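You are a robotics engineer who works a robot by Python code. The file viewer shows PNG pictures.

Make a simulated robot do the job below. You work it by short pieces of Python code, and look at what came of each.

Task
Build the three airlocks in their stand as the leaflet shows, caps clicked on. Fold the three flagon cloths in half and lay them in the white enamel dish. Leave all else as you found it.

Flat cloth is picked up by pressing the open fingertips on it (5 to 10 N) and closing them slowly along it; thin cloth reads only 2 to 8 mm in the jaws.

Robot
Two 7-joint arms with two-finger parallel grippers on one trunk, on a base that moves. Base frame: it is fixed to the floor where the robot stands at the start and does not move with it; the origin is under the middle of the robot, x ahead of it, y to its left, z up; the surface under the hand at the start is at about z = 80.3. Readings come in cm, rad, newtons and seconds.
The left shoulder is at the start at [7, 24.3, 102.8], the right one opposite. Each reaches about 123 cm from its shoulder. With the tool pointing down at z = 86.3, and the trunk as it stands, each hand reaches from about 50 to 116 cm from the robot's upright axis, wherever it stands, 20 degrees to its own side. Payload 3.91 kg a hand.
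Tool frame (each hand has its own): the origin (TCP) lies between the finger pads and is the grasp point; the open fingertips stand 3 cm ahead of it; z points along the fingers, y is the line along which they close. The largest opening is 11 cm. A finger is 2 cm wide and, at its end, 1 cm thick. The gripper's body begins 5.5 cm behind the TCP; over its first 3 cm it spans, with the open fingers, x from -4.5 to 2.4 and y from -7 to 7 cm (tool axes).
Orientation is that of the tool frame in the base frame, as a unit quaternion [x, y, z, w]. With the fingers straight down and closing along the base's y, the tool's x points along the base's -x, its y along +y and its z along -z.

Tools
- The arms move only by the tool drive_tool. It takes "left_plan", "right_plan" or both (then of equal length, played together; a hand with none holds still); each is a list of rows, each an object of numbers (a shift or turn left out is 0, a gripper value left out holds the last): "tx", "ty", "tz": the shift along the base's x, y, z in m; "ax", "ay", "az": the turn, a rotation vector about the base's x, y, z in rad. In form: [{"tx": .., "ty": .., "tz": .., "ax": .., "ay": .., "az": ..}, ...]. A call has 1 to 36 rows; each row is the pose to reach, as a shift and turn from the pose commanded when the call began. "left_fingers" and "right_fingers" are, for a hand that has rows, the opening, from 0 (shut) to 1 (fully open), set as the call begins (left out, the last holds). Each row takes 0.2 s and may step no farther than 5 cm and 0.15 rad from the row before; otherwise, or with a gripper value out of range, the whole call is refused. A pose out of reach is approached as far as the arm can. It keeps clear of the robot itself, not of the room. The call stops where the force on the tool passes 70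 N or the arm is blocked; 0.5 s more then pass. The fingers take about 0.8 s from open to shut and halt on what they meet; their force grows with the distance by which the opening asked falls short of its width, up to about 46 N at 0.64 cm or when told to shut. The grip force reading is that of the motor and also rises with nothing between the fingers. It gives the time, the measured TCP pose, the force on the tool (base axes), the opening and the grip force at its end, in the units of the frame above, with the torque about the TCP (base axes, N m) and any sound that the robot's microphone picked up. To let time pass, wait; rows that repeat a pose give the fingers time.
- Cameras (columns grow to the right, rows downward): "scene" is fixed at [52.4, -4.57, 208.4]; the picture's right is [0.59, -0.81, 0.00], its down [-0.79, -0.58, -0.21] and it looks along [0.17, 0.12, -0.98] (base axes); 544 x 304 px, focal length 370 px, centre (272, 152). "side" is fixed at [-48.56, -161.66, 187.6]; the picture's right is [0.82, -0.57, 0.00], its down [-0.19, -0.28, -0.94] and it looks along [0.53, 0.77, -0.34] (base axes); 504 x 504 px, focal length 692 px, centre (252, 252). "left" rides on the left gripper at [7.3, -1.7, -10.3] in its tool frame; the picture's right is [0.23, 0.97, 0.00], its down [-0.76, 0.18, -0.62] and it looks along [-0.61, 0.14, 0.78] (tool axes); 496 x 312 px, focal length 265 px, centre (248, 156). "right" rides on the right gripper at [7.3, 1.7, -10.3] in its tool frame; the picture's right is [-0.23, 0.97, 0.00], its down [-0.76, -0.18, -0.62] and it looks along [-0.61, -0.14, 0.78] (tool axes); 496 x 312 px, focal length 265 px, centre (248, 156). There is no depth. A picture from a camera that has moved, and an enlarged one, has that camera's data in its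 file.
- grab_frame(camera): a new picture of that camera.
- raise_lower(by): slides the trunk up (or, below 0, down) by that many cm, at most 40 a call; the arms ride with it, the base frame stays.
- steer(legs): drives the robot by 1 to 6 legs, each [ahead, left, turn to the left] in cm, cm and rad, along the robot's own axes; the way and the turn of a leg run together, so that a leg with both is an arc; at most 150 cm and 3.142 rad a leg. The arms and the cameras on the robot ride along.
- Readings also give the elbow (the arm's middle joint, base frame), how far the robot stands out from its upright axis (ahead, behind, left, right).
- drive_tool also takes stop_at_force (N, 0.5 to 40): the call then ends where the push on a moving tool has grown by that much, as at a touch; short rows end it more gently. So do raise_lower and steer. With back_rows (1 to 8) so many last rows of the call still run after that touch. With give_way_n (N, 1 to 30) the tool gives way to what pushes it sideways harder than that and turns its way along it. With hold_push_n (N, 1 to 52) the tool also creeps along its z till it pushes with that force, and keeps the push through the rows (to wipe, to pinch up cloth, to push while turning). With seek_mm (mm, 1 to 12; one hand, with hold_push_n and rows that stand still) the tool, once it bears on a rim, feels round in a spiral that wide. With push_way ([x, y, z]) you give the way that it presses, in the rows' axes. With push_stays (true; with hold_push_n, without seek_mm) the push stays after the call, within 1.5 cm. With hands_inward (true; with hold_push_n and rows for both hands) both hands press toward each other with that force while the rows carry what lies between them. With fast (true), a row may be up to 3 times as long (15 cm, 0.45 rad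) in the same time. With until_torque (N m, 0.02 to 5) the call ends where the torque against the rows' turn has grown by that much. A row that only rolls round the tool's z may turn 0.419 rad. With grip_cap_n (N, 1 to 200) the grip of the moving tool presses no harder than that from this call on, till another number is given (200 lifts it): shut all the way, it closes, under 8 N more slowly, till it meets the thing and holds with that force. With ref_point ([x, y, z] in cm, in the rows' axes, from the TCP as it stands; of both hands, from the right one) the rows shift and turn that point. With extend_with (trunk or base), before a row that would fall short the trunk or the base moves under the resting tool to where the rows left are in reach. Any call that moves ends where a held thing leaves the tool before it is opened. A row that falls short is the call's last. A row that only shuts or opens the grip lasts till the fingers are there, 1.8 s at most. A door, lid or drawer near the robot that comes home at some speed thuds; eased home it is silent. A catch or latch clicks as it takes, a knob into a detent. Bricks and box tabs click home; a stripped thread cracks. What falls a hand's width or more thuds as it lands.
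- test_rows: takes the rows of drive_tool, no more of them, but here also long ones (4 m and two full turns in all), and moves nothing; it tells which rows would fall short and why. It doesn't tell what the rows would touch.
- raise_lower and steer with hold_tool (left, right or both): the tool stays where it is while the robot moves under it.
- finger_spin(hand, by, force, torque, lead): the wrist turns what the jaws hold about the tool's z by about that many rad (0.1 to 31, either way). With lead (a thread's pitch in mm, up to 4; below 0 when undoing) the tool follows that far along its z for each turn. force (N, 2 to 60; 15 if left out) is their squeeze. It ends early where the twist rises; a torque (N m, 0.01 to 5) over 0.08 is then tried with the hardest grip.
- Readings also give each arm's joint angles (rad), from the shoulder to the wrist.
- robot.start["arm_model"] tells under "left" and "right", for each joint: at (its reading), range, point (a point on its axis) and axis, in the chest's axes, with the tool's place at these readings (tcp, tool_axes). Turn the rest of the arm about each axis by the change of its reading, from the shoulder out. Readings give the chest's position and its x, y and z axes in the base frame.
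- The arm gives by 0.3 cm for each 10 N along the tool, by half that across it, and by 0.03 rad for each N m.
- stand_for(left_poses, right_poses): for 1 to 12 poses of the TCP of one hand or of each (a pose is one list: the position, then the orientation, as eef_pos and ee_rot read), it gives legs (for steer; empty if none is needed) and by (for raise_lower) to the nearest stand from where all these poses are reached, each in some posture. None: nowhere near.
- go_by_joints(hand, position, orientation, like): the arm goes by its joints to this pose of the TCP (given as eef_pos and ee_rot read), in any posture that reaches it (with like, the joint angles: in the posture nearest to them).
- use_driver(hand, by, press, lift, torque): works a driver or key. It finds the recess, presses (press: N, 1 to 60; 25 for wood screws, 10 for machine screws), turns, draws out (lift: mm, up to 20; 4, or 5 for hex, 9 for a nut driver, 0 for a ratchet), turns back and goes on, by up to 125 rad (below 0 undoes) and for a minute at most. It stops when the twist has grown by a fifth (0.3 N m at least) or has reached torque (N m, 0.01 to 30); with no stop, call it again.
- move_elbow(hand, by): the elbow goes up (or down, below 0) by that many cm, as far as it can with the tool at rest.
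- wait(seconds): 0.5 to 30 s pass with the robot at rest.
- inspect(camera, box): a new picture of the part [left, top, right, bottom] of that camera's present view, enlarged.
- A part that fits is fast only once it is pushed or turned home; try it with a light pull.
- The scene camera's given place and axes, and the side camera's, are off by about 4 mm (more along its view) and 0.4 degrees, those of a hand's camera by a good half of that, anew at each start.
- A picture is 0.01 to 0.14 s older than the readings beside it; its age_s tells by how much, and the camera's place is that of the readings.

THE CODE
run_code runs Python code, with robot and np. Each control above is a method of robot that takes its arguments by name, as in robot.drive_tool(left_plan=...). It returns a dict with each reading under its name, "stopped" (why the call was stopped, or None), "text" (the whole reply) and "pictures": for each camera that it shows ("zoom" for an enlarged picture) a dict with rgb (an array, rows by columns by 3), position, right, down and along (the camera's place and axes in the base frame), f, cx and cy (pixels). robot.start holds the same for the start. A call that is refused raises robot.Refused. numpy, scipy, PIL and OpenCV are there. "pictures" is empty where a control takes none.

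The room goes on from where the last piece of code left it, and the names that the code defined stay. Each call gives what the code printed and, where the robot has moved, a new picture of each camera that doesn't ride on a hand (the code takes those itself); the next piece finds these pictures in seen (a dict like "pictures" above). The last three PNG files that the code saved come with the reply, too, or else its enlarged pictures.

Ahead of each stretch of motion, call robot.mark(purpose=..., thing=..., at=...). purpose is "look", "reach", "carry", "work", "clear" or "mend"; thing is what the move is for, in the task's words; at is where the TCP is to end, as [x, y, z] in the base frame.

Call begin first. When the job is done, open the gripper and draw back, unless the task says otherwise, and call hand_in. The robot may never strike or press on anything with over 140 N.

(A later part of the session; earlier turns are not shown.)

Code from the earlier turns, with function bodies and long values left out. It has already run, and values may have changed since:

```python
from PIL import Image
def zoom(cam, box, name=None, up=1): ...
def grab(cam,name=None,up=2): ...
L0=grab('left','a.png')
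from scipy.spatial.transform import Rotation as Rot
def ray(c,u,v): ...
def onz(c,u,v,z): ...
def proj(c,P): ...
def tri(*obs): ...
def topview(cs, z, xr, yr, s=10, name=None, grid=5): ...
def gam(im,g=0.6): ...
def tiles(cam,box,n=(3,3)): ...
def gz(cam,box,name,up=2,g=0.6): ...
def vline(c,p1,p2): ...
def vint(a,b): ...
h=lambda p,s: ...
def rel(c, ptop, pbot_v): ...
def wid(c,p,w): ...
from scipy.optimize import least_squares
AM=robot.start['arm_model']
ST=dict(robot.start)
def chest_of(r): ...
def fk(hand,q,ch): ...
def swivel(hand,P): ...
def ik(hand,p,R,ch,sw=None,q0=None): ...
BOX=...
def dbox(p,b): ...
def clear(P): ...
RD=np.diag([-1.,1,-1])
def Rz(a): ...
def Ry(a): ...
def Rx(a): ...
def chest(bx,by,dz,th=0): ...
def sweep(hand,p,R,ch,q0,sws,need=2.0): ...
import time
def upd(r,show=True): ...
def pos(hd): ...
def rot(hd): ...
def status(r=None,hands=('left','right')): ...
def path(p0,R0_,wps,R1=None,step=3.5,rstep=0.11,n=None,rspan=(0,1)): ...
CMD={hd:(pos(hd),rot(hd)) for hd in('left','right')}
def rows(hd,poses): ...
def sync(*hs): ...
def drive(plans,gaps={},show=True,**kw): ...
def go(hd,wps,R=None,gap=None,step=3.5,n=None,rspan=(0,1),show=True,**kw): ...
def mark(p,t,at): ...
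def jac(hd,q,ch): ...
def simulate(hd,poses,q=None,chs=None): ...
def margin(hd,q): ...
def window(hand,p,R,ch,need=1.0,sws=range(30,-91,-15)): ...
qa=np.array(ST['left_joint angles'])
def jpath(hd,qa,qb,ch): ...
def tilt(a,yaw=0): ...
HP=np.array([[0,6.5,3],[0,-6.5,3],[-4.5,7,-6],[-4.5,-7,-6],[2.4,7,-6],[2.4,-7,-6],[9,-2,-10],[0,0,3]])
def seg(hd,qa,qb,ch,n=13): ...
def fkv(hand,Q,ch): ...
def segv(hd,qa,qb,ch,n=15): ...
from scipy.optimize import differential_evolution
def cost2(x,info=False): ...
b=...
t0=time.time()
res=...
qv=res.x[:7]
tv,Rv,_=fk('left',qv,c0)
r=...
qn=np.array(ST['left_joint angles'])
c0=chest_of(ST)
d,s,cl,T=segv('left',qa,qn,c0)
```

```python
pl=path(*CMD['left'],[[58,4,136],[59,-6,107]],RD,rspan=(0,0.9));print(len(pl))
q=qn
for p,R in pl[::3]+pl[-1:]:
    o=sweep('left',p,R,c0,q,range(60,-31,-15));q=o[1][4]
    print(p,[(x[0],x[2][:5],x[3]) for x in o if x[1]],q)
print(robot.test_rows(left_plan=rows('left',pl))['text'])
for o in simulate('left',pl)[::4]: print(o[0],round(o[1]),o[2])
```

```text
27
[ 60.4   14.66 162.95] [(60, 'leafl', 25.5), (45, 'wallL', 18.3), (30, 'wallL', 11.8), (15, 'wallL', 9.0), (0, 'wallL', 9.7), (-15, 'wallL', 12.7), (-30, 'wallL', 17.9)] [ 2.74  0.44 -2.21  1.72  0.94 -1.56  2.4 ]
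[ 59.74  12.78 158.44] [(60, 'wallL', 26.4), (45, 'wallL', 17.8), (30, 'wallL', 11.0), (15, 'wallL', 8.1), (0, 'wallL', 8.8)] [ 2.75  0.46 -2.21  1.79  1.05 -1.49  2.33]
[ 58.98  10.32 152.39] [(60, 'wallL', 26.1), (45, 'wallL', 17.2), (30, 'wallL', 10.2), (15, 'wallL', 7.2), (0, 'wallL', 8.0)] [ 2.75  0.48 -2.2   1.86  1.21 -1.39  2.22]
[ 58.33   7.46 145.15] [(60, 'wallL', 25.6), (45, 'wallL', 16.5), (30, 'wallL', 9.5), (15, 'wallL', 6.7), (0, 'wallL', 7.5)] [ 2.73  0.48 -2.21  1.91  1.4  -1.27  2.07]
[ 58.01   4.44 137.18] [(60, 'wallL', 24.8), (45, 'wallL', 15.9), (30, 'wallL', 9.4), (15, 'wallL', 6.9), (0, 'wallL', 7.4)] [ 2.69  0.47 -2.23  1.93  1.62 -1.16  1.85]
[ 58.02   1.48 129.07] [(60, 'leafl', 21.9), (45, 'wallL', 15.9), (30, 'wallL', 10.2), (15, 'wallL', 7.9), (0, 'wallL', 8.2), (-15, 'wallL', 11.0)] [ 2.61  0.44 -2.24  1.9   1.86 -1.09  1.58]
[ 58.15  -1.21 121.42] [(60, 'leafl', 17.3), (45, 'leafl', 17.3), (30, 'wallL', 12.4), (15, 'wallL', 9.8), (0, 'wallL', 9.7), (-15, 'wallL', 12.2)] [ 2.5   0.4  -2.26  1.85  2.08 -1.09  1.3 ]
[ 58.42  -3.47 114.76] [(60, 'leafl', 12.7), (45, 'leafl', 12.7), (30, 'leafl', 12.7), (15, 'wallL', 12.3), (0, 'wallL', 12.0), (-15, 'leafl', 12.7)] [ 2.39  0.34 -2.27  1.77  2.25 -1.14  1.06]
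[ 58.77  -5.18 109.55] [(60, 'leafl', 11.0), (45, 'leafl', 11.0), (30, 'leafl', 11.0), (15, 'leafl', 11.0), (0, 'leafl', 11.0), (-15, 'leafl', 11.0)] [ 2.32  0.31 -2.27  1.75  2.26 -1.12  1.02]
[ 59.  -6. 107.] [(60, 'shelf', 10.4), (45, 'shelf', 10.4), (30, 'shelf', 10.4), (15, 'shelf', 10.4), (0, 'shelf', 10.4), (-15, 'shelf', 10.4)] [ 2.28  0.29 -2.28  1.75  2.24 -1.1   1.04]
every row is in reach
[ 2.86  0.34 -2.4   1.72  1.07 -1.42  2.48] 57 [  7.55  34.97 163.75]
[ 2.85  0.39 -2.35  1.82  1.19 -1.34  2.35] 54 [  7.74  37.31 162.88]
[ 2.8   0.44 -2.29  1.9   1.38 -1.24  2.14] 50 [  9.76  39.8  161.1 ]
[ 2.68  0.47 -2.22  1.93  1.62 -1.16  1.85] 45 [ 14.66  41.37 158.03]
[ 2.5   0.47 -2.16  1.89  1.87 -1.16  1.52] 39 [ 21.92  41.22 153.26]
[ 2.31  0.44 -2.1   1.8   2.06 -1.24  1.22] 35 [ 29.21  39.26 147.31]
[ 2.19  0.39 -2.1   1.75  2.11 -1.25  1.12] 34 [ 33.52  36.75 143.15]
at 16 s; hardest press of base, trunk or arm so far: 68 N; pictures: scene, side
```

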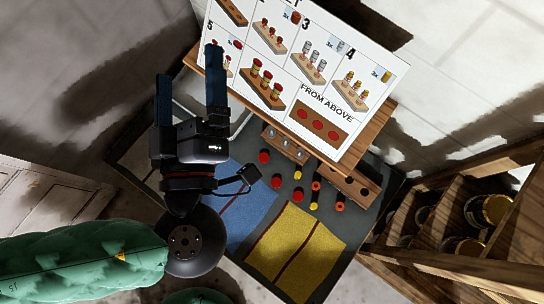

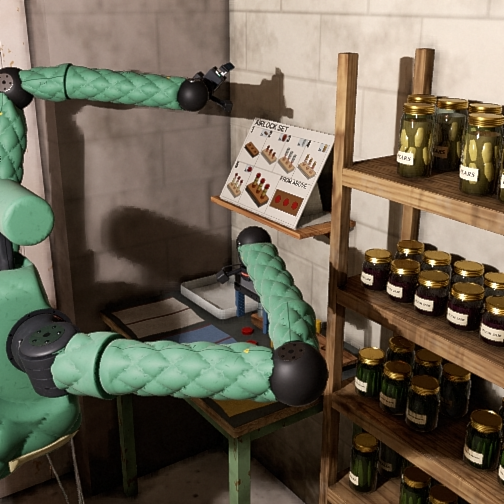

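```python
pl=path(*CMD['left'],[[58,5,136],[62,-3,105]],RD,rspan=(0,0.9))
for o in simulate('left',pl)[-1:]: print(o[0],round(o[1]),o[2])
mark('reach','bungs of the airlocks',[62,-3,105])
r=drive({'left':pl},{'left':5.5})
L2=grab('left','a.png')
```

```text
[ 2.14  0.39 -2.15  1.71  2.07 -1.21  1.07] 34 [ 35.    37.17 140.52]
t 22.9 stopped: None chest [-14.85, -5.21, 114.45]
  left [ 62.09  -2.97 105.01] rv [0.002, -0.004, 0.006] F [-0.2, 0.2, 0.2] gap 5.54 gf 0.1 q [2.002, 0.463, -1.95, 1.71, 1.923, -1.349, 1.143] elb [37.0, 40.3, 134.2] sw 23 {'shelf': 6.8, 'leaflet': 7.6}
  >> left joints allow a turn about the tool's z of: [4.189, -2.094] | hardest press of base, trunk or arm so far: 68 N | stops so far: 1
at 23 s; hardest press of base, trunk or arm so far: 68 N; pictures: scene, side, a.png
```

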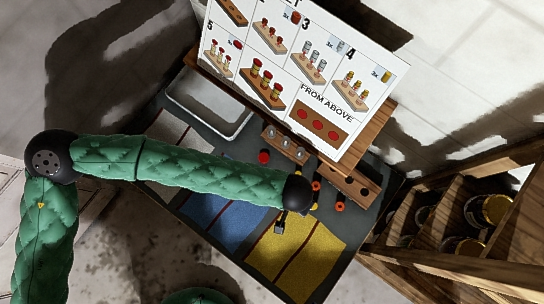

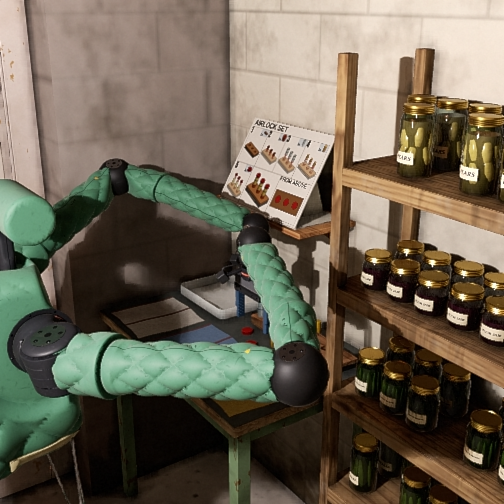

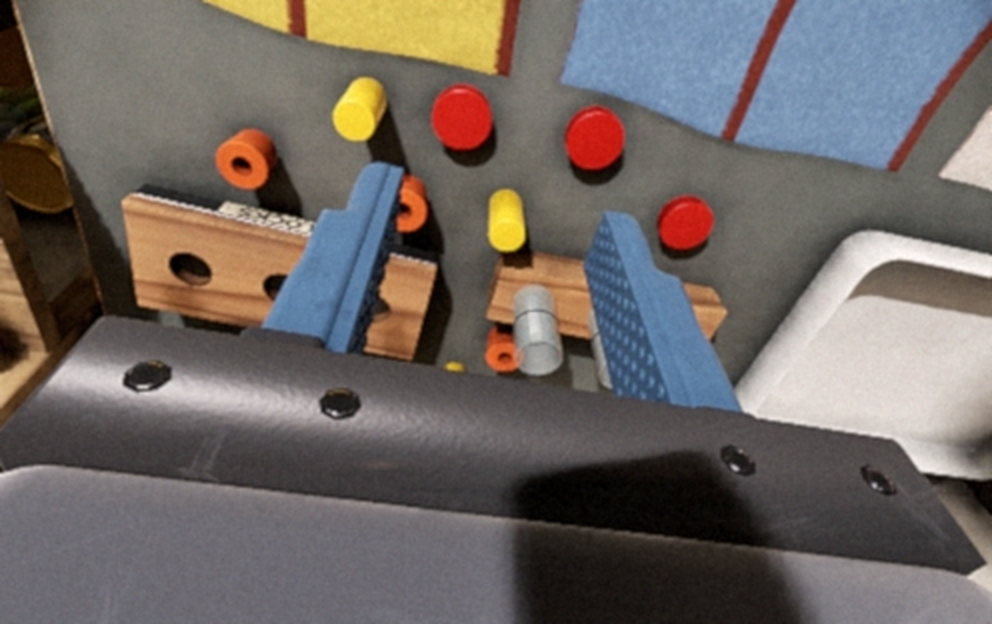

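```python
from scipy.ndimage import map_coordinates, gaussian_filter
from PIL import ImageDraw
OBJ={ # name: [x,y,z,r]
 'bungA':[72.5,-7.8,83.15,1.57],'bungB':[71.7,-18.0,83.15,1.57],'bungC':[83.3,1.6,83.15,1.57],
 'flA':[71.8,-0.8,84.7,1.18],'flB':[66.4,-11.0,84.7,1.18],'flC':[88.8,-1.5,84.7,1.18],
 'cap1':[70.6,12.4,81.45,1.9],'cap2':[65.9,3.7,81.45,1.9],'cap3':[66.4,-5.0,81.45,1.9],
 'h1':[81.7,-9.1,83.3,1.52],'h2':[81.4,-15.7,83.3,1.52],'h3':[81.1,-22.3,83.3,1.52],
 'b1':[78.3,14.7,89.2,1.57],'b2':[78.2,8.6,89.2,1.57],'b3':[78.1,2.5,89.2,1.57]}
OBJ={k:np.array(v,float) for k,v in OBJ.items()}
MC={'left':np.zeros(6),'right':np.zeros(6)}   # mount correction, camera frame (cm, rad)
def corr(c,m=None):
    if m is None: m=MC.get(c.get('cam'),np.zeros(6))
    A=np.stack([c['right'],c['down'],c['along']],1);u,_,vt=np.linalg.svd(A);A=u@vt
    B=A@Rot.from_rotvec(m[3:]).as_matrix()
    return dict(c,position=np.array(c['position'])+A@m[:3],right=B[:,0],down=B[:,1],along=B[:,2])
def zat(cam,P,half=3.2,full=None):
    full=full or dict(grab(cam),cam=cam);cc=corr(full)
    u,v=proj(cc,P);dep=(np.asarray(P)-cc['position'])@cc['along'];H,W=full['rgb'].shape[:2]
    if not(3<u<W-3 and 3<v<H-3): return None
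    hh=max(half*full['f']/dep,H/12);ww=hh*W/H
    u=np.clip(u,ww,W-ww);v=np.clip(v,hh,H-hh)
    z=zoom(cam,[float(u-ww),float(v-hh),float(u+ww),float(v+hh)]);z['cam']=cam
    if cam in('left','right'): z['tcp']=pos(cam);z['R']=rot(cam)
    return z
def circ(o,th): return np.stack([o[0]+o[3]*np.cos(th),o[1]+o[3]*np.sin(th),np.full(len(th),o[2])],1)
def edges(z,o,rng_,th,sig=1.2,chan=None):
    c=corr(z);uv=proj(c,circ(o,th));t=proj(c,circ(o,th+1e-3))-uv;t/=np.linalg.norm(t,axis=1)[:,None];n=np.stack([t[:,1],-t[:,0]],1)
    n*=np.sign(np.sum(n*(uv-proj(c,o[:3])),1))[:,None]
    s=np.arange(-rng_,rng_+.01,.25);im=z['rgb'].astype(float)
    if chan is not None: im=chan(im)[...,None]
    g=0
    for k in range(im.shape[2]):
        I=gaussian_filter(im[...,k],sig);pr=0
        for dt in(-2,0,2):
            Q=uv[:,None]+n[:,None]*s[None,:,None]+t[:,None]*dt
            pr=pr+map_coordinates(I,[Q[...,1]-.5,Q[...,0]-.5],order=1,mode='nearest')/3
        g=g+np.gradient(pr,.25,axis=1)**2
    g=np.sqrt(g);j=g.argmax(1);st=g.max(1);H,W=im.shape[:2]
    E=uv+n*s[j][:,None];ok=(j>0)&(j<len(s)-1)&(E[:,0]>2)&(E[:,0]<W-2)&(E[:,1]>2)&(E[:,1]<H-2)&(st>1.5)
    return E[ok],st[ok]
def cres(c,E,o):
    d=c['along']+np.outer((E[:,0]-c['cx'])/c['f'],c['right'])+np.outer((E[:,1]-c['cy'])/c['f'],c['down'])
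    P=c['position']+d*((o[2]-c['position'][2])/d[:,2])[:,None]
    return np.linalg.norm(P[:,:2]-o[:2],axis=1)-o[3]
def fitc(z,o,arc=(-180,180),free=(0,1),ranges=(16,8,4),chan=None,search=0.0):
    o=np.array(o,float);th=np.radians(np.linspace(*arc,90,endpoint=False));c=corr(z);free=list(free)
    if search:
        im=z['rgb'].astype(float)
        if chan is not None: im=chan(im)[...,None]
        G=np.sqrt(sum(gaussian_filter(im[...,k],2,order=(0,1))**2+gaussian_filter(im[...,k],2,order=(1,0))**2 for k in range(im.shape[2])))**.5
        best=(-1,o)
        for dx in np.arange(-search,search+.01,.04):
            for dy in np.arange(-search,search+.01,.04):
                oo=o+[dx,dy,0,0];uv=proj(c,circ(oo,th));sc=map_coordinates(G,[uv[:,1]-.5,uv[:,0]-.5],order=1).mean()
                if sc>best[0]: best=(sc,oo)
        o=best[1];ranges=(7,4)
    for rg in ranges:
        E,st=edges(z,o,rg,th,chan=chan)
        def f(x):
            oo=o.copy();oo[free]=x;return cres(c,E,oo)
        o[free]=least_squares(f,o[free],loss='cauchy',f_scale=0.015).x
    rs=cres(c,E,o);k=abs(rs)<0.03
    return dict(o=o,E=E[k],z=z,n=int(k.sum()),sd=float(rs[k].std()) if k.any() else 9)
def sheet(items,name,cols=3,g=0.8):
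    ims=[]
    for lab,z,fits in items:
        im=Image.fromarray(gam(z['rgb'],g));d=ImageDraw.Draw(im);d.text((4,4),lab,fill=(0,255,255))
        for F in fits:
            o=F['o'] if isinstance(F,dict) else F
            for u,v in proj(corr(z),circ(o,np.linspace(0,2*np.pi,48))): d.point((u-.5,v-.5),fill=(0,255,255))
            if isinstance(F,dict):
                for u,v in F['E']: d.ellipse([u-1.3,v-1.3,u+.3,v+.3],fill=(0,255,0))
        ims.append(im)
    W,H=ims[0].size;cols=min(cols,len(ims));S=Image.new('RGB',(W*cols,H*((len(ims)+cols-1)//cols)))
    for i,im in enumerate(ims): S.paste(im,(i%cols*W,i//cols*H))
    if len(ims)<=2: S=S.resize((S.width*(3-len(ims)),S.height*(3-len(ims))),Image.LANCZOS)
    S.save(name)
def shots(cam,names,half=3.0):
    full=dict(grab(cam),cam=cam);return {k:z for k in names if (z:=zat(cam,OBJ[k][:3],half,full)) is not None}
V1=shots('left',['bungB','bungA','bungC','flA','flB','cap1','cap2','cap3','h3','h2','b3','flC'])
sheet([(k,z,[OBJ[k]]) for k,z in V1.items()],'a.png')
FG=[]
for sg in(-1,1):
    z=zat('left',pos('left')+rot('left')@np.array([0,sg*2.77,2.5]),2.0);FG.append(z)
sheet([('f',z,[]) for z in FG],'b.png')
```

```text
at 23 s; hardest press of base, trunk or arm so far: 68 N; pictures: a.png, b.png
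```

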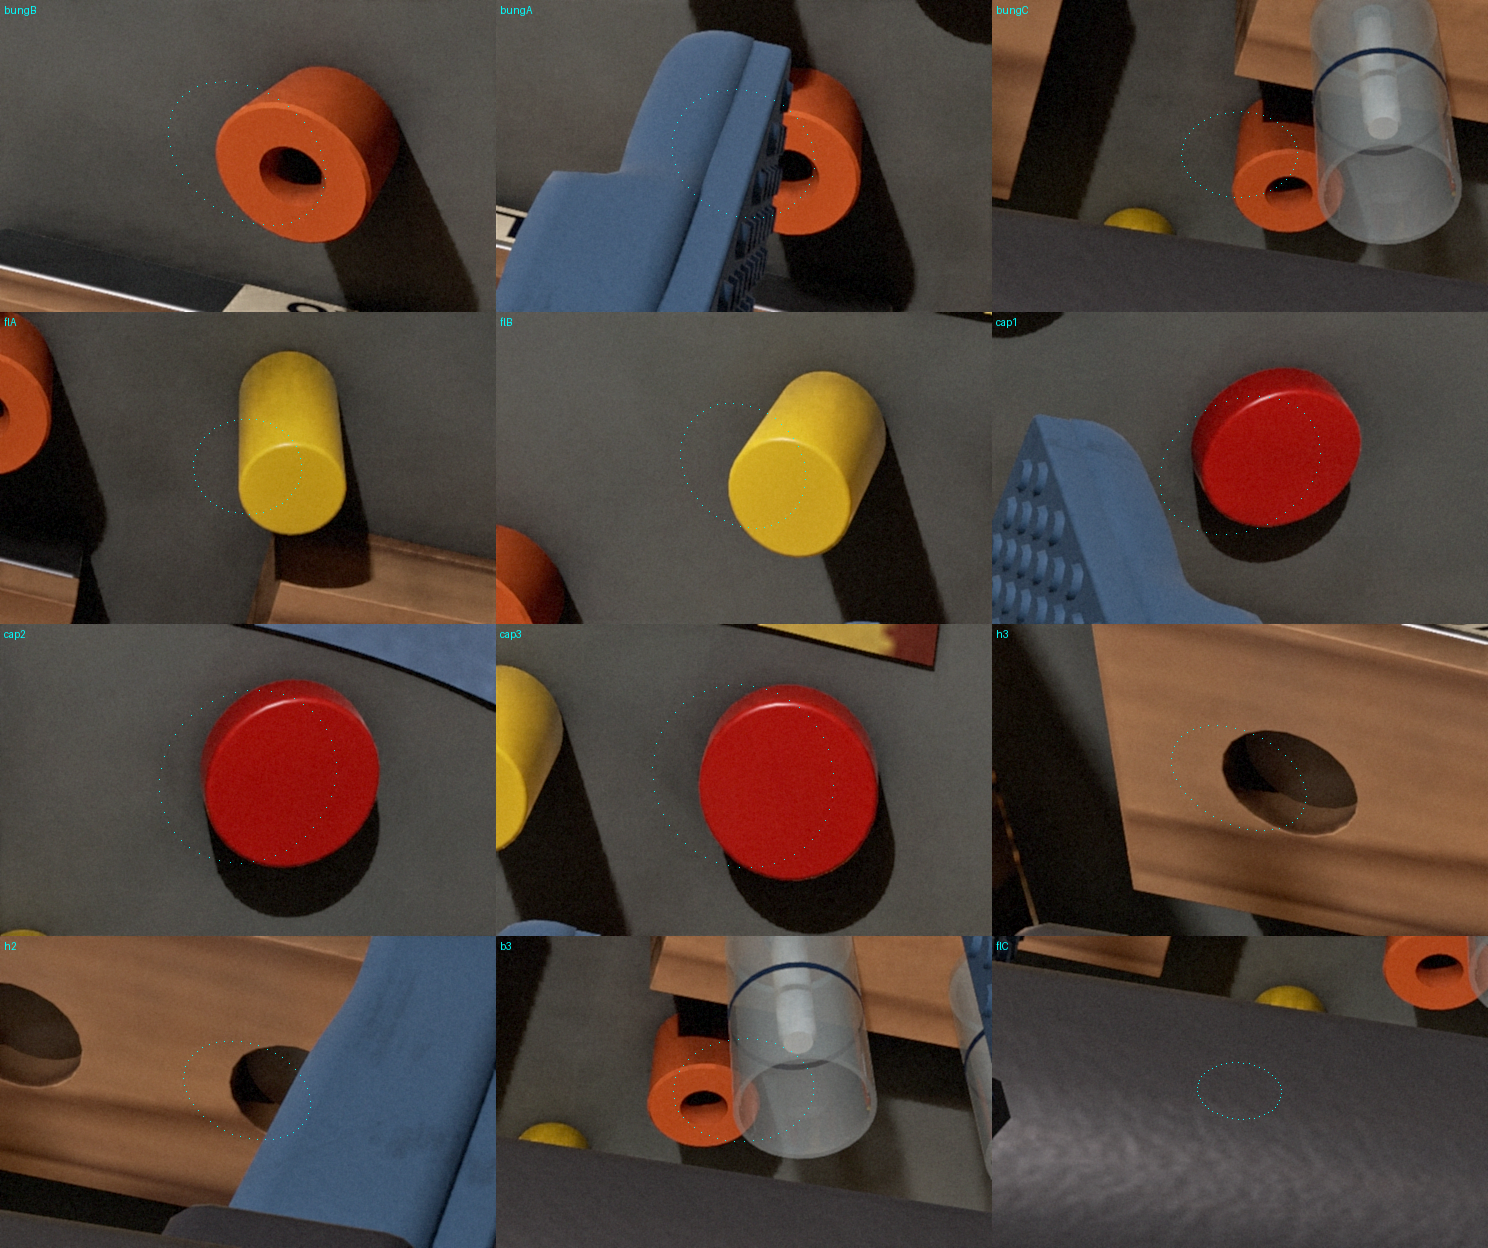

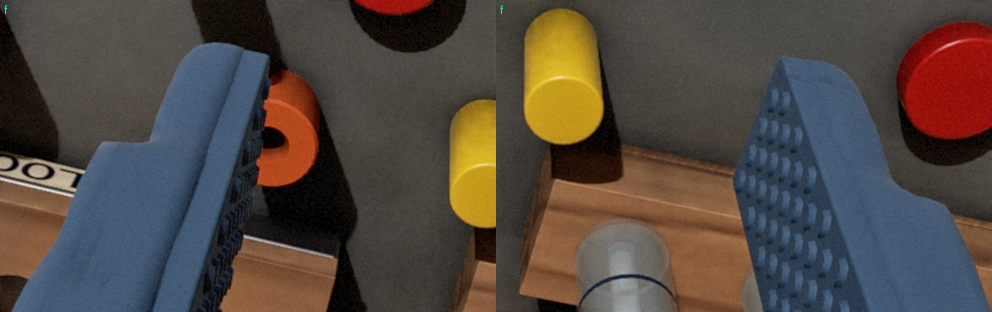

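```python
for k in OBJ: OBJ[k][:2]+=[0.2,1.05]
OBJ['flC'][0]-=0.5
OBS=[]
def add(k,F,part=None): OBS.append(dict(k=part or k,E=F['E'],z=F['z']))
items=[]
for k,z in V1.items():
    if k in('flC','h2','bungA'): continue
    F=fitc(z,OBJ[k],search=0.7);F2=fitc(z,F['o'],free=(0,1,3),ranges=(4,3));print(k,F['o'],F2['o'],F2['n'],round(F2['sd'],3))
    fs=[F2]
    if k.startswith('bung'):
        F3=fitc(z,[*F2['o'][:3],0.63],free=(0,1,3),ranges=(8,4));fs.append(F3);print('   hole',F3['o'],F3['n'])
    items.append((k,z,fs))
sheet(items,'a.png')
def intool(z,u,v,zt=3.0):
    o,d=ray(corr(z),u,v);o=z['R'].T@(o-z['tcp']);d=z['R'].T@d;return o+d*(zt-o[2])/d[2]
print(intool(FG[0],269,55),intool(FG[1],285,57),intool(FG[1],237,178),ST['left_finger_gap'])
zl=dict(L0,cam='left',tcp=np.array(robot.start['left_eef_pos']),R=Rot.from_quat(robot.start['left_ee_rot']).as_matrix())
print([intool(zl,u/2,v/2) for u,v in((299,145),(299,210),(697,229),(667,280))])
```

```text
bungB [ 71.89 -17.08  83.15   1.57] [ 71.89 -17.09  83.15   1.57] 75 0.01
   hole [ 71.96 -17.12  83.15   0.67] 69
bungC [84.28  3.21 83.15  1.57] [84.28  3.21 83.15  1.57] 68 0.012
   hole [84.37  3.24 83.15  0.66] 76
flA [72.07  0.27 84.7   1.18] [72.08  0.27 84.7   1.17] 83 0.008
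flB [ 66.75 -10.11  84.7    1.18] [ 66.77 -10.11  84.7    1.16] 79 0.012
cap1 [70.16 13.24 81.45  1.9 ] [70.16 13.28 81.45  1.87] 85 0.01
cap2 [65.74  4.65 81.45  1.9 ] [65.77  4.67 81.45  1.86] 88 0.011
cap3 [66.43 -4.04 81.45  1.9 ] [66.47 -4.03 81.45  1.87] 83 0.013
h3 [ 80.94 -21.13  83.3    1.52] [ 80.94 -21.13  83.3    1.52] 90 0.01
b3 [78.33  3.96 89.2   1.57] [78.33  3.98 89.2   1.56] 55 0.014
[ 1.19 -2.71  3.  ] [1.21 2.91 3.  ] [-0.65  2.91  3.  ] 5.54
[array([ 1.19, -5.39,  3.  ]), array([-0.7 , -5.38,  3.  ]), array([1.25, 5.68, 3.  ]), array([-0.59,  5.59,  3.  ])]
at 23 s; hardest press of base, trunk or arm so far: 68 N; pictures: a.png
```

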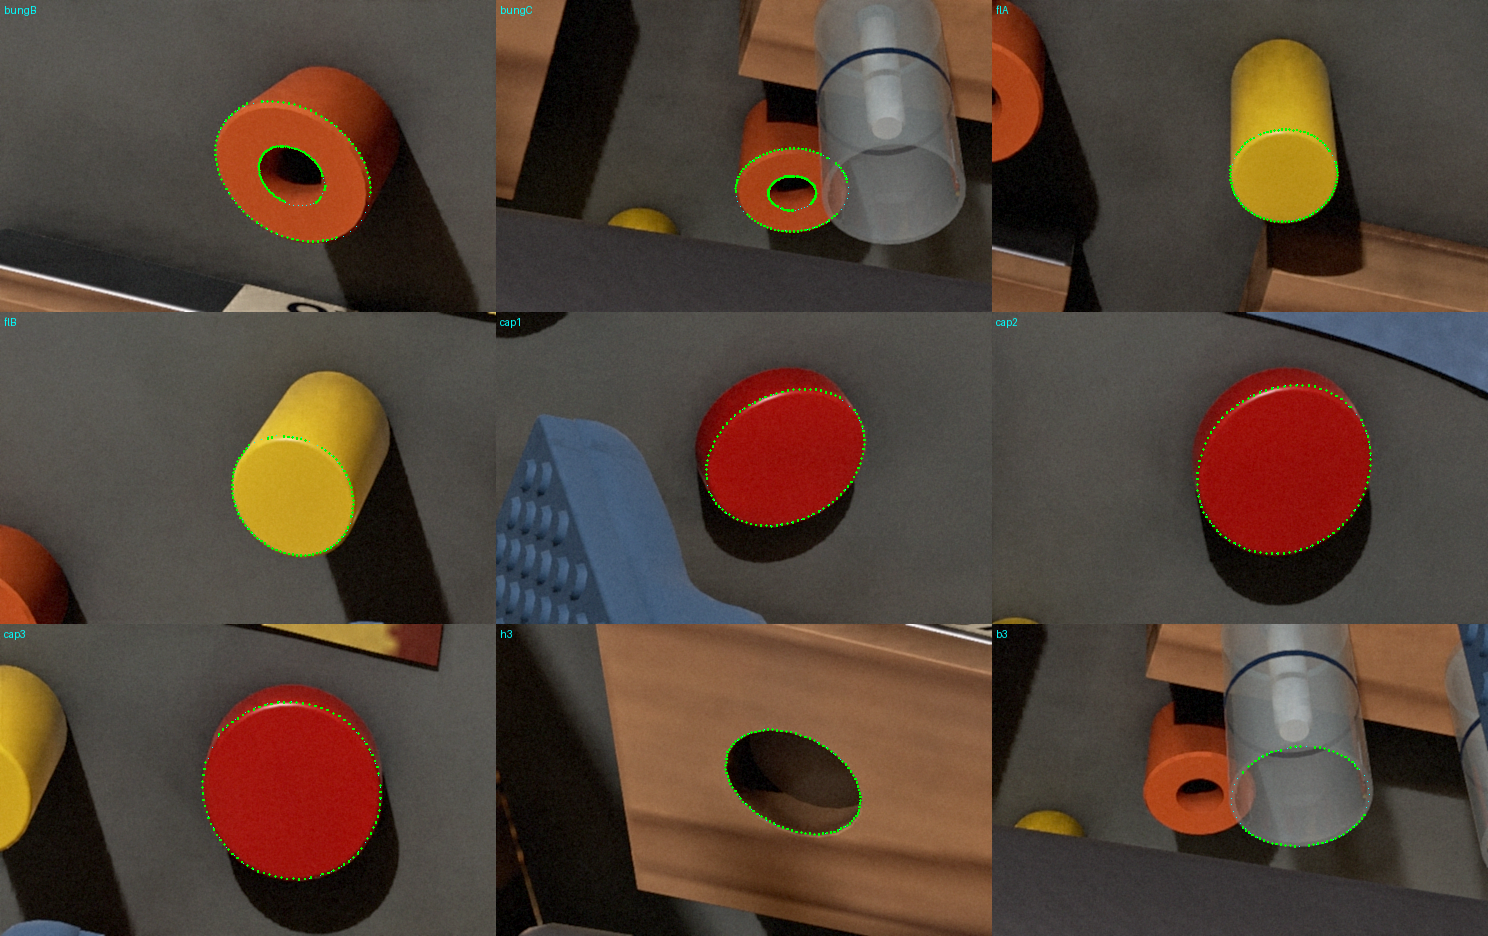

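```python
for k,z,fs in items:
    OBJ[k]=fs[0]['o'].copy();add(k,fs[0])
    if len(fs)>1: OBJ[k+'i']=fs[1]['o'].copy();add(k+'i',fs[1])
FOBS=[(FG[0],(269,55),(1,-1,5.54),1.5),(FG[1],(285,57),(1,1,5.54),1.5),(FG[1],(237,178),(-1,1,5.54),1.5)]+[(zl,(u/2,v/2),s,1.0) for (u,v),s in(((299,145),(1,-1,11)),((299,210),(-1,-1,11)),((697,229),(1,1,11)),((667,280),(-1,1,11)))]
BOX['shelf']=([71.8,-11.5,119.8],[95,38.7,122])
def check(hd,pl,v=True):
    o=simulate(hd,pl);w=min(o,key=lambda x:min(x[3].values()));k=min(w[3],key=w[3].get);m=min((margin(hd,x[0]) for x in o))
    if v: print('sim: worst',k,w[3][k],'end sw %.0f'%o[-1][1],'elb',o[-1][2],'margin',m)
    return w[3][k]
pl=path(*CMD['left'],[[66,-11,96],[71,-17.5,93]],RD);check('left',pl)
mark('reach','first bung',[71.9,-17.1,85.1])
r=drive({'left':pl},{'left':7})
V2=shots('left',['bungB','bungA','flB','h3','h2','h1','cap3','flA'])
items=[]
for k,z in V2.items():
    F=fitc(z,OBJ[k],search=0.5);F2=fitc(z,F['o'],free=(0,1,3),ranges=(4,3));print(k,OBJ[k],F2['o'],F2['n'],round(F2['sd'],3))
    fs=[F2]
    if k.startswith('bung'):
        F3=fitc(z,[*F2['o'][:3],0.65],free=(0,1,3),ranges=(8,4));fs.append(F3);print('   hole',F3['o'],F3['n'])
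    items.append((k,z,fs))
FG2=[zat('left',pos('left')+rot('left')@np.array([0,sg*3.5,3]),1.3) for sg in(-1,1)]
sheet(items,'a.png');sheet([('f',z,[]) for z in FG2],'b.png');grab('left','c.png');
```

```text
sim: worst shelf 2.9 end sw 24 elb [ 44.01  23.73 125.52] margin (0.55, 2)
t 25.1 stopped: None chest [-14.78, -5.34, 114.48]
  left [ 71.05 -17.45  92.98] rv [0.002, -0.002, 0.006] F [-0.7, -0.1, 0.1] gap 6.95 gf 0.0 q [1.801, 0.148, -1.963, 1.318, 1.881, -1.288, 1.087] elb [44.0, 23.8, 125.5] sw 24 {'shelf': 2.7, 'leaflet': 5.1}
  >> left joints allow a turn about the tool's z of: [4.014, -2.094] | hardest press of base, trunk or arm so far: 68 N | stops so far: 1
bungB [ 71.89 -17.09  83.15   1.57] [ 71.79 -17.17  83.15   1.54] 75 0.01
   hole [ 71.85 -17.15  83.15   0.66] 78
bungA [72.7  -6.75 83.15  1.57] [72.61 -6.96 83.15  1.55] 80 0.009
   hole [72.66 -6.9  83.15  0.66] 80
flB [ 66.77 -10.11  84.7    1.16] [ 66.66 -10.09  84.7    1.16] 84 0.011
h3 [ 80.94 -21.13  83.3    1.52] [ 80.78 -21.02  83.3    1.52] 90 0.008
h2 [ 81.6  -14.65  83.3    1.52] [ 81.09 -14.53  83.3    1.51] 90 0.009
h1 [81.9  -8.05 83.3   1.52] [81.42 -8.08 83.3   1.5 ] 64 0.013
cap3 [66.47 -4.03 81.45  1.87] [66.4  -4.17 81.45  1.85] 74 0.011
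flA [72.08  0.27 84.7   1.17] [71.95  0.18 84.7   1.17] 77 0.011
at 25 s; hardest press of base, trunk or arm so far: 68 N; pictures: scene, side, a.png, b.png, c.png
```

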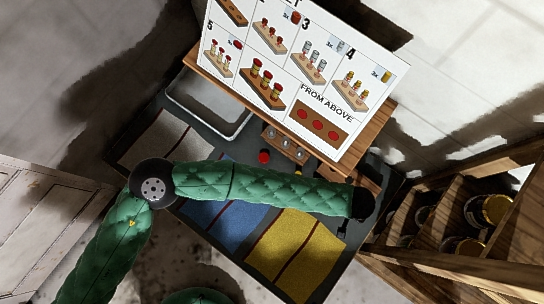

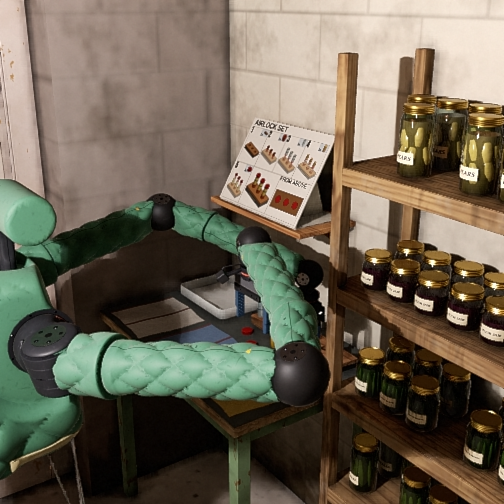

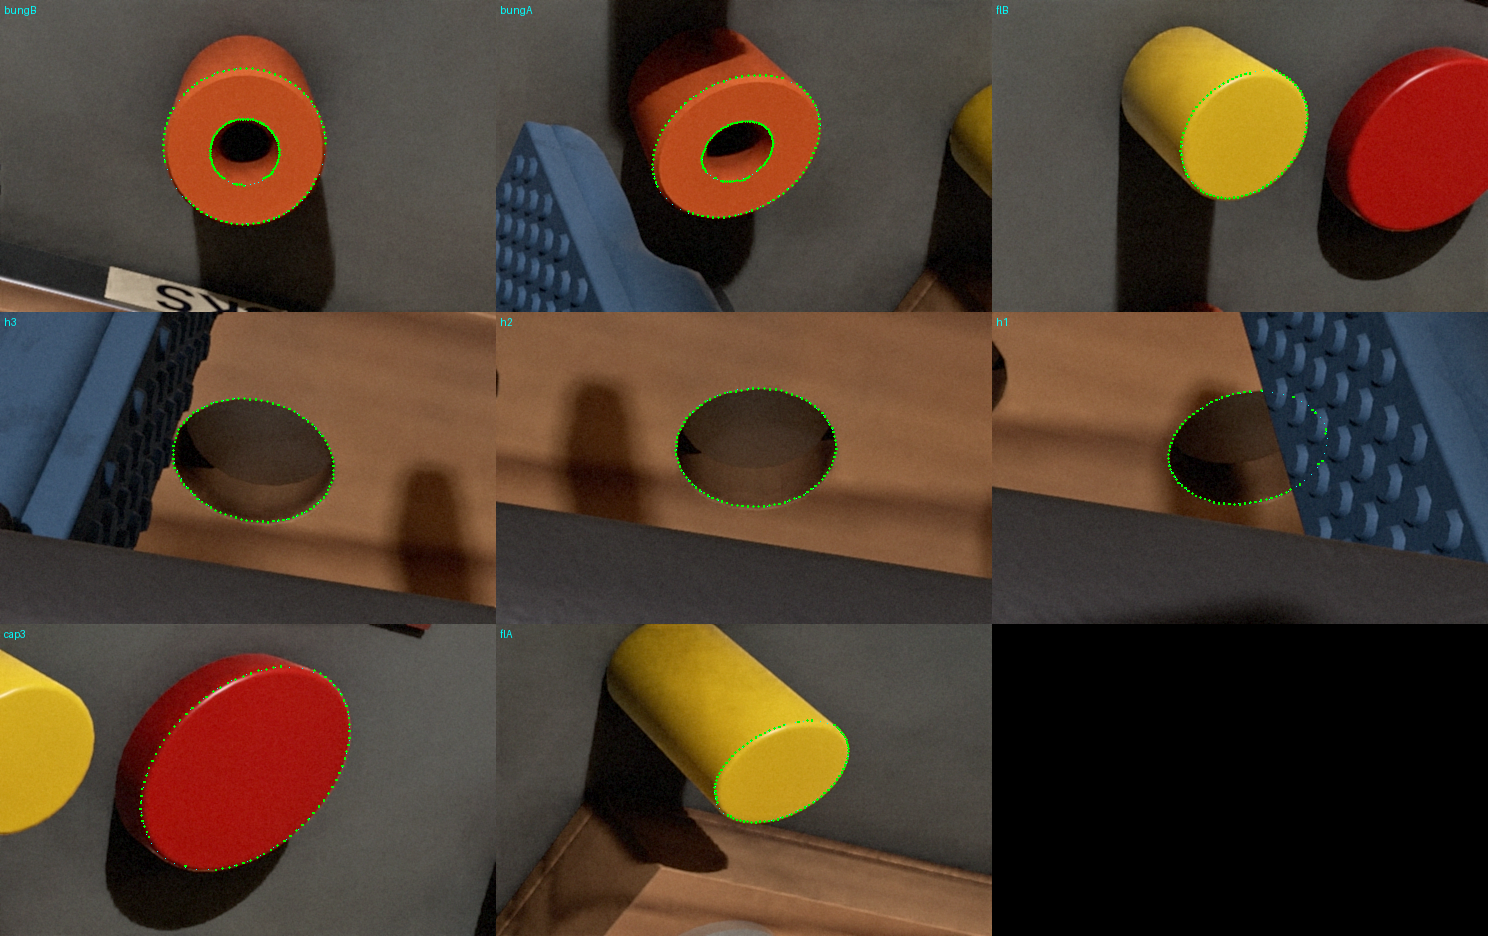

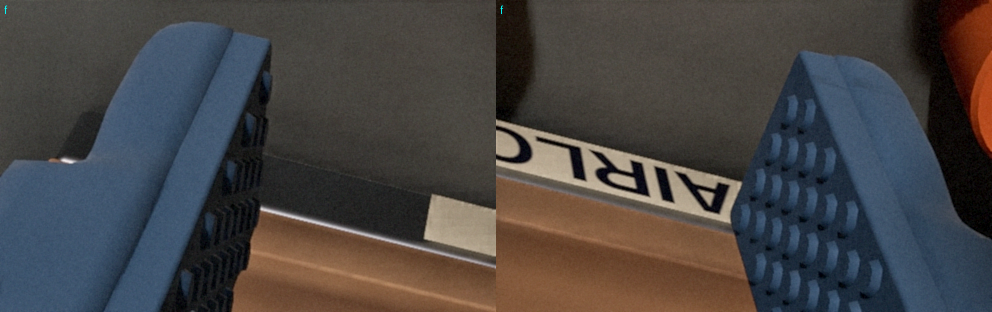

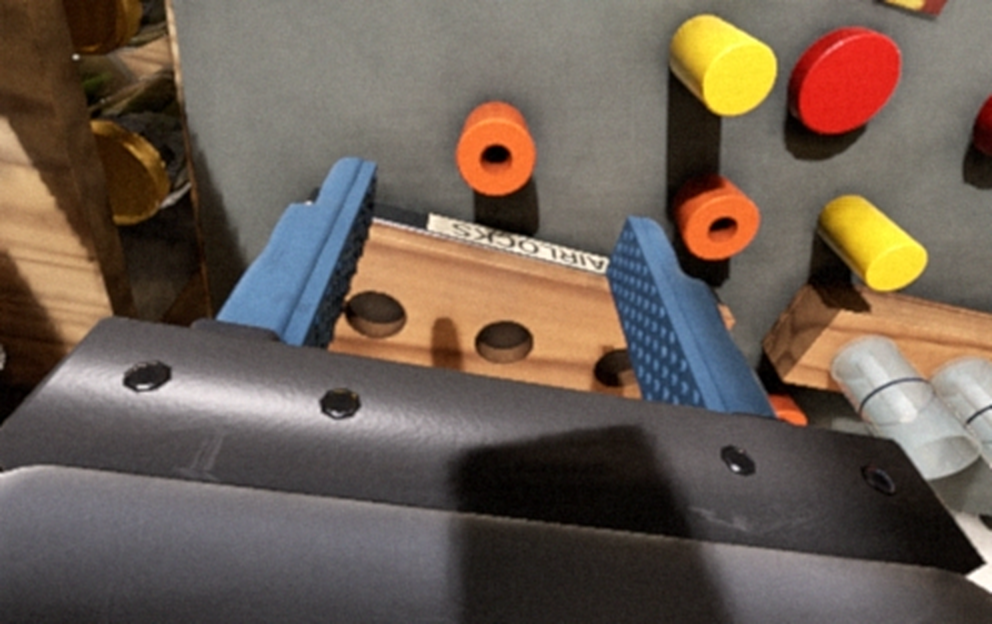

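```python
for k,z,fs in items:
    if k not in [o['k'] for o in OBS]: OBJ[k]=fs[0]['o'].copy()
    add(k,fs[0])
    if len(fs)>1: OBJ.setdefault(k+'i',fs[1]['o'].copy());add(k+'i',fs[1])
FOBS+=[(FG2[0],(271,39),(1,-1,6.95),2),(FG2[1],(803-496,51),(1,1,6.95),2),(FG2[1],(731-496,219),(-1,1,6.95),2)]
# foot circles
items2=[]
for V in(V1,V2):
    for k,r0 in(('flA',1.18),('flB',1.18),('bungB',1.38),('cap3',1.9)):
        z=V[k];o=np.array([*OBJ[k][:2],80.3,r0]);a0=np.degrees(np.arctan2(*(z['position'][:2]-o[:2])[::-1]))
        F=fitc(z,o,arc=(a0-65,a0+65),ranges=(14,6,4));print(k,F['o'],F['n']);OBJ.setdefault(k+'f',o);add(k+'f',F);items2.append((k,z,[F]))
sheet(items2,'a.png',4)
import re
def cls(k): return re.sub(r'^(bung|fl|cap|h|b|S|T)[A-C1-3]',r'\1',k)
def base(k): return k[:-1] if k[-1] in'if' else k
def BA(obs,fixmount=False):
    ks=sorted({base(o['k']) for o in obs});cs=sorted({cls(o['k']) for o in obs});vs=sorted({tuple(o['z']['position']) for o in obs})
    rep={cls(o['k']):o['k'] for o in obs}
    x0=np.r_[MC['left'],0.93,3.0,0,np.ravel([OBJ[k][:2] for k in ks]),np.ravel([OBJ[rep[c]][2:] for c in cs]),np.zeros(3*len(vs))]
    def un(x):
        i=9;xy=dict(zip(ks,x[i:i+2*len(ks)].reshape(-1,2)));i+=2*len(ks);zr=dict(zip(cs,x[i:i+2*len(cs)].reshape(-1,2)));i+=2*len(cs)
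        return xy,zr,dict(zip(vs,x[i:].reshape(-1,3)))
    def f(x):
        xy,zr,dv=un(x);m=x[:6];R=[m[:3]/0.2,m[3:]/0.004,[(x[6]-0.95)/0.05,(x[7]-3)/0.05,x[8]/0.03]]
        for o in obs:
            c=corr(o['z'],m);c['position']=c['position']+dv[tuple(o['z']['position'])]
            R.append(cres(c,o['E'][::3],np.r_[xy[base(o['k'])],zr[cls(o['k'])]])/0.035)
        for z,uv,(sx,sy,g),sd in FOBS:
            R.append((proj(corr(z,m),z['tcp']+z['R']@[sx*x[6],sy*(g/2+x[8]),x[7]])-uv)/sd)
        R.append(np.ravel(list(dv.values()))/0.03)
        feet=[zr[c][0] for c in cs if c.endswith('f')]
        if feet: R.append((np.array(feet)-np.mean(feet))/0.03);R.append([(np.mean(feet)-80.35)/0.15])
        if 'bungi' in zr and 'bung' in zr: R.append([(zr['bungi'][0]-zr['bung'][0]-0.06)/0.04])
        for c in cs: R.append([(zr[c][0]-OBJ[rep[c]][2])/0.5])
        return np.concatenate([np.ravel(a) for a in R])
    s=least_squares(f,x0,loss='soft_l1');xy,zr,dv=un(s.x)
    print('mount',s.x[:3],np.degrees(s.x[3:6]),'finger',s.x[6:9],'cost',round(s.cost,1));print({k:v for k,v in zr.items()});print(xy);print(list(dv.values()))
    MC['left']=s.x[:6]
    for o in obs: OBJ[o['k']]=np.r_[xy[base(o['k'])],zr[cls(o['k'])]]
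BA(OBS)
```

```text
flA [72.12  0.25 80.3   1.18] 90
flB [ 66.81 -10.13  80.3    1.18] 90
bungB [ 72.03 -17.19  80.3    1.38] 73
cap3 [66.49 -4.04 80.3   1.9 ] 90
flA [72.1   0.16 80.3   1.18] 39
flB [ 66.69 -10.09  80.3    1.18] 84
bungB [ 71.91 -17.15  80.3    1.38] 90
cap3 [66.42 -4.13 80.3   1.9 ] 83
mount [-0.25  0.22  0.08] [0.15 0.23 0.35] finger [0.95 2.99 0.05] cost 56.0
{'b': array([89.23,  1.55]), 'bung': array([82.91,  1.57]), 'bungf': array([80.29,  1.37]), 'bungi': array([83.02,  0.66]), 'cap': array([81.38,  1.88]), 'capf': array([80.27,  1.9 ]), 'fl': array([84.76,  1.17]), 'flf': array([80.3 ,  1.15]), 'h': array([83.38,  1.51])}
{'b3': array([78.53,  3.89]), 'bungA': array([72.98, -6.82]), 'bungB': array([ 72.11, -17.2 ]), 'bungC': array([84.67,  3.19]), 'cap1': array([70.43, 13.35]), 'cap2': array([65.99,  4.69]), 'cap3': array([66.64, -4.06]), 'flA': array([72.24,  0.2 ]), 'flB': array([ 66.88, -10.13]), 'h1': array([81.61, -8.17]), 'h2': array([ 81.25, -14.63]), 'h3': array([ 80.89, -21.1 ])}
[array([ 0.  , -0.02,  0.01]), array([-0.  ,  0.02, -0.  ])]
at 25 s; hardest press of base, trunk or arm so far: 68 N; pictures: a.png
```

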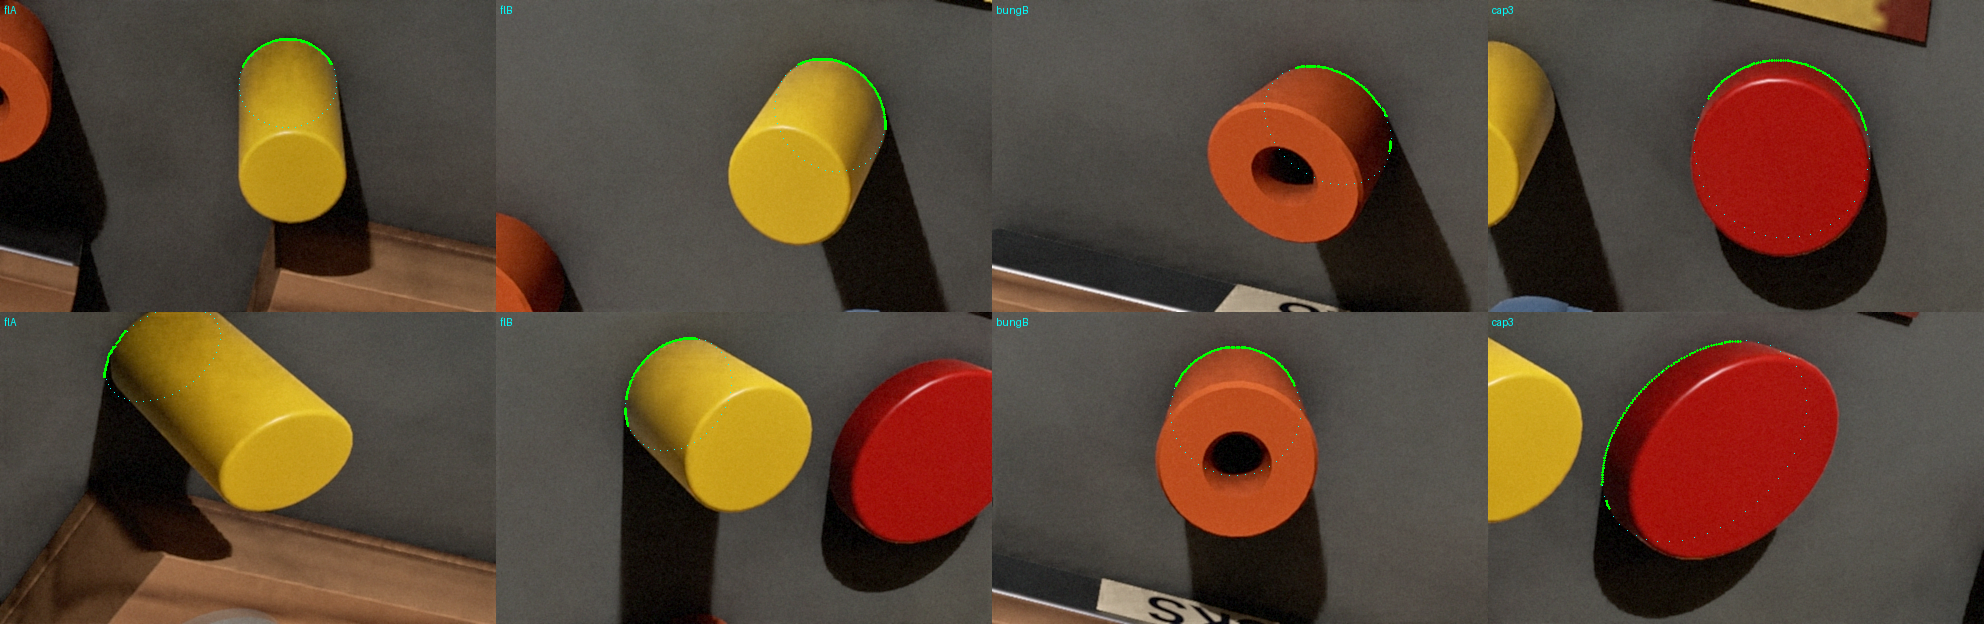

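```python
its=[]
for k in('h2','h3'):
    o=OBJ[k].copy();o[2]-=1.3;F=fitc(V2[k],o,arc=(-40,60),free=(2,),ranges=(20,8,4));print(k,F['o'],F['n']);its.append((k,V2[k],[F]))
sheet(its,'a.png')
c0=chest_of(ST)
for o in sweep('left',pos('left'),RD,c0,np.array(ST['left_joint angles']),range(20,-31,-5)): print(o[0],o[4],fk('left',o[4],c0)[2][3])
```

```text
h2 [ 81.25 -14.63  82.26   1.51] 84
h3 [ 80.89 -21.1   82.27   1.51] 81
20 [ 1.76  0.16 -1.9   1.32  1.82 -1.33  1.1 ] [ 44.37  24.53 123.54]
15 [ 1.71  0.18 -1.82  1.32  1.75 -1.38  1.11] [ 44.64  25.24 121.13]
10 [ 1.66  0.19 -1.74  1.32  1.68 -1.44  1.12] [ 44.83  25.75 118.67]
5 [ 1.61  0.2  -1.66  1.32  1.62 -1.49  1.12] [ 44.92  26.07 116.16]
0 [ 1.55  0.2  -1.58  1.32  1.55 -1.55  1.12] [ 44.92  26.2  113.64]
-5 [ 1.5   0.2  -1.5   1.32  1.48 -1.6   1.12] [ 44.82  26.12 111.12]
-10 [ 1.45  0.19 -1.42  1.32  1.41 -1.66  1.11] [ 44.64  25.84 108.61]
-15 [ 1.4   0.18 -1.34  1.32  1.35 -1.71  1.1 ] [ 44.36  25.36 106.15]
-20 [ 1.35  0.17 -1.26  1.32  1.28 -1.77  1.09] [ 44.    24.69 103.74]
-25 [ 1.3   0.15 -1.18  1.32  1.2  -1.82  1.07] [ 43.55  23.84 101.41]
-30 [ 1.25  0.13 -1.1   1.32  1.13 -1.87  1.05] [43.02 22.8  99.17]
at 25 s; hardest press of base, trunk or arm so far: 68 N; pictures: a.png
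```

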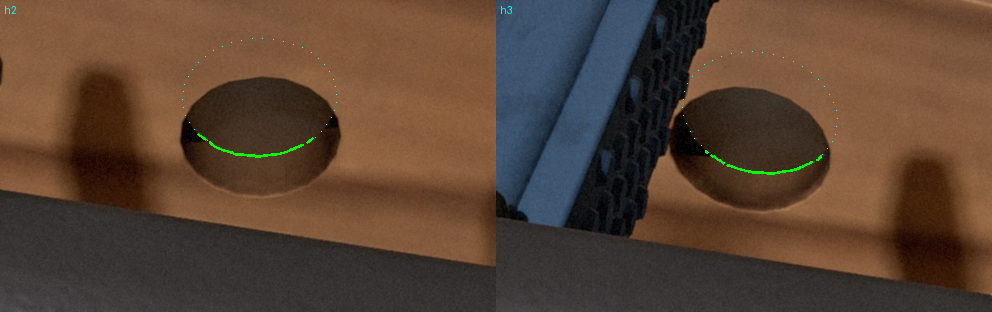

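```python
def drive(plans,gaps={},show=True,**kw):
    a={}
    for hd,ps in plans.items():
        a[hd+'_plan']=rows(hd,ps)
        if hd in gaps: a[hd+'_fingers']=float(np.clip(gaps[hd]/11.,0,1))
    r=robot.drive_tool(**a,**kw);upd(r,False);sync()
    if show: status(r,tuple(plans))
    return r
def status(r=None,hands=('left','right')):
    for hd in hands:
        P=fk(hd,ST[hd+'_joint angles'],chest_of(ST))[2];c=clear(P);ks=sorted(c,key=c.get)[:1]
        print('t',ST['time_s'],hd,pos(hd),'rv',np.round(Rot.from_matrix(rot(hd)@RD.T).as_rotvec(),3).tolist(),'F',ST[hd+'_wrist_force'],'M',ST[hd+'_moment'],'gap',ST[hd+'_finger_gap'],'gf',ST[hd+'_grip_force'],'elb',ST[hd+'_elbow'],'sw %.0f'%np.degrees(swivel(hd,P)),margin(hd,np.array(ST[hd+'_joint angles'])),{k:c[k] for k in ks})
    if r is not None:
        ex=[l for l in r['text'].split('\n') if not any(l.startswith(s) for s in('time_s','left_','right_','trunk','robot x','stands','chest','left joints','right joints','hardest press of base, trunk or arm so far: 68 N','stops so far'))]
        if ex: print('  >>',' | '.join(ex))
def mv(hd,wps,R=RD,gap=None,need=0.8,step=3.5,n=None,rspan=(0,1),hold=0,v=True,**kw):
    pl=path(*CMD[hd],wps,R,step=step,n=n,rspan=rspan);pl+=pl[-1:]*hold
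    w=check(hd,pl,False)
    if w<need: check(hd,pl);raise RuntimeError('clearance')
    return drive({hd:pl},{} if gap is None else {hd:gap},show=v,**kw)
def grip(hd,gap,cap=None,n=1,**kw):
    if cap: kw['grip_cap_n']=cap
    return drive({hd:[CMD[hd]]*n},{hd:gap},**kw)
r=upd(robot.move_elbow(hand='left',by=-17));sync()
b=OBJ['bungB']
mv('left',[[b[0],b[1],88],[b[0],b[1],84.8]],gap=4.8,step=2.5)
```

```text
t 26.7 left [ 71.09 -17.45  92.92] rv [0.002, -0.002, 0.006] F [-0.4, -0.1, -0.1] M [0.01, -0.06, 0.0] gap 6.95 gf 0.0 elb [44.5, 25.8, 108.6] sw -10 (0.35, 6) {'shelf': 4.0}
t 26.7 right [ 43.57 -29.16 111.29] rv [0.002, 0.002, 0.0] F [-0.2, 0.2, -0.4] M [-0.02, -0.02, 0.0] gap 11.0 gf 0.1 elb [21.3, -73.5, 122.6] sw -2 (0.29, 6) {'rack': 19.5}
t 28.1 left [ 72.06 -17.21  84.86] rv [0.002, 0.0, -0.004] F [-0.1, 0.5, -0.2] M [-0.06, -0.02, 0.01] gap 4.75 gf 0.1 elb [44.0, 25.2, 104.3] sw -11 (0.42, 6) {'shelf': 10.9}
at 28 s; hardest press of base, trunk or arm so far: 68 N; pictures: scene, side
```

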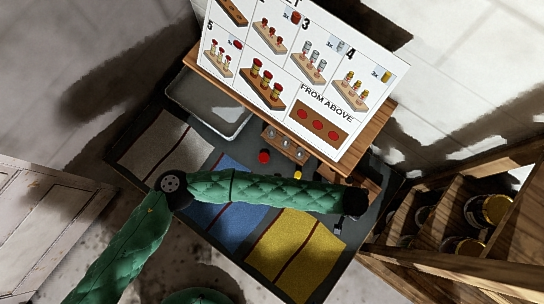

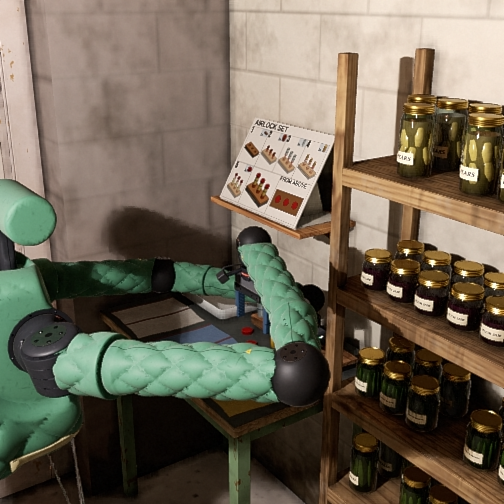

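```python
grip('left',0,cap=25)
HELD=dict(off=rot('left').T@(np.r_[OBJ['bungBi'][:3]]-pos('left')));print(HELD)
hh=OBJ['h3']
mark('carry','first bung into the stand',[hh[0],hh[1],86.8])
mv('left',[[72.6,-17.4,88.6],[77,-19.4,89.6],[hh[0],hh[1],88.9]],step=2.5)
def heldshot(zoff,half=3.0):
    return zat('left',pos('left')+[0,0,zoff],half)
z=heldshot(-2.8,3.2)
o=np.r_[pos('left')+rot('left')@HELD['off'],0.66]
F=fitc(z,o,search=0.2);print('held top',F['o']-np.r_[pos('left'),0],F['n'])
o2=np.r_[F['o'][:2],F['o'][2]-2.73,1.37];F2=fitc(z,o2,arc=(130,250),ranges=(10,5,3));print('held foot',F2['o']-np.r_[pos('left'),0],F2['n'])
F3=fitc(z,hh,arc=(130,250),ranges=(8,4));print('hole',F3['o'],F3['n'])
sheet([('held',z,[F,F2,F3])],'a.png')
```

```text
t 30.0 left [ 72.09 -17.23  84.86] rv [0.002, 0.0, -0.004] F [-0.2, 0.2, 0.0] M [-0.04, -0.04, 0.0] gap 2.65 gf 21.6 elb [43.9, 25.2, 104.3] sw -11 (0.42, 6) {'shelf': 11.0}
{'off': array([-0.02,  0.03,  1.84])}
t 32.6 left [ 80.88 -21.15  88.88] rv [-0.002, -0.002, -0.004] F [-0.3, -0.1, -0.2] M [0.01, -0.03, 0.0] gap 2.65 gf 21.5 elb [44.7, 15.1, 108.0] sw -11 (0.39, 2) {'shelf': 6.4}
held top [ 0.08  0.08 -1.84  0.66] 53
held foot [ 0.07  0.13 -4.57  1.37] 60
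hole [ 80.89 -21.13  83.38   1.51] 90
at 33 s; hardest press of base, trunk or arm so far: 68 N; pictures: scene, side, a.png
```

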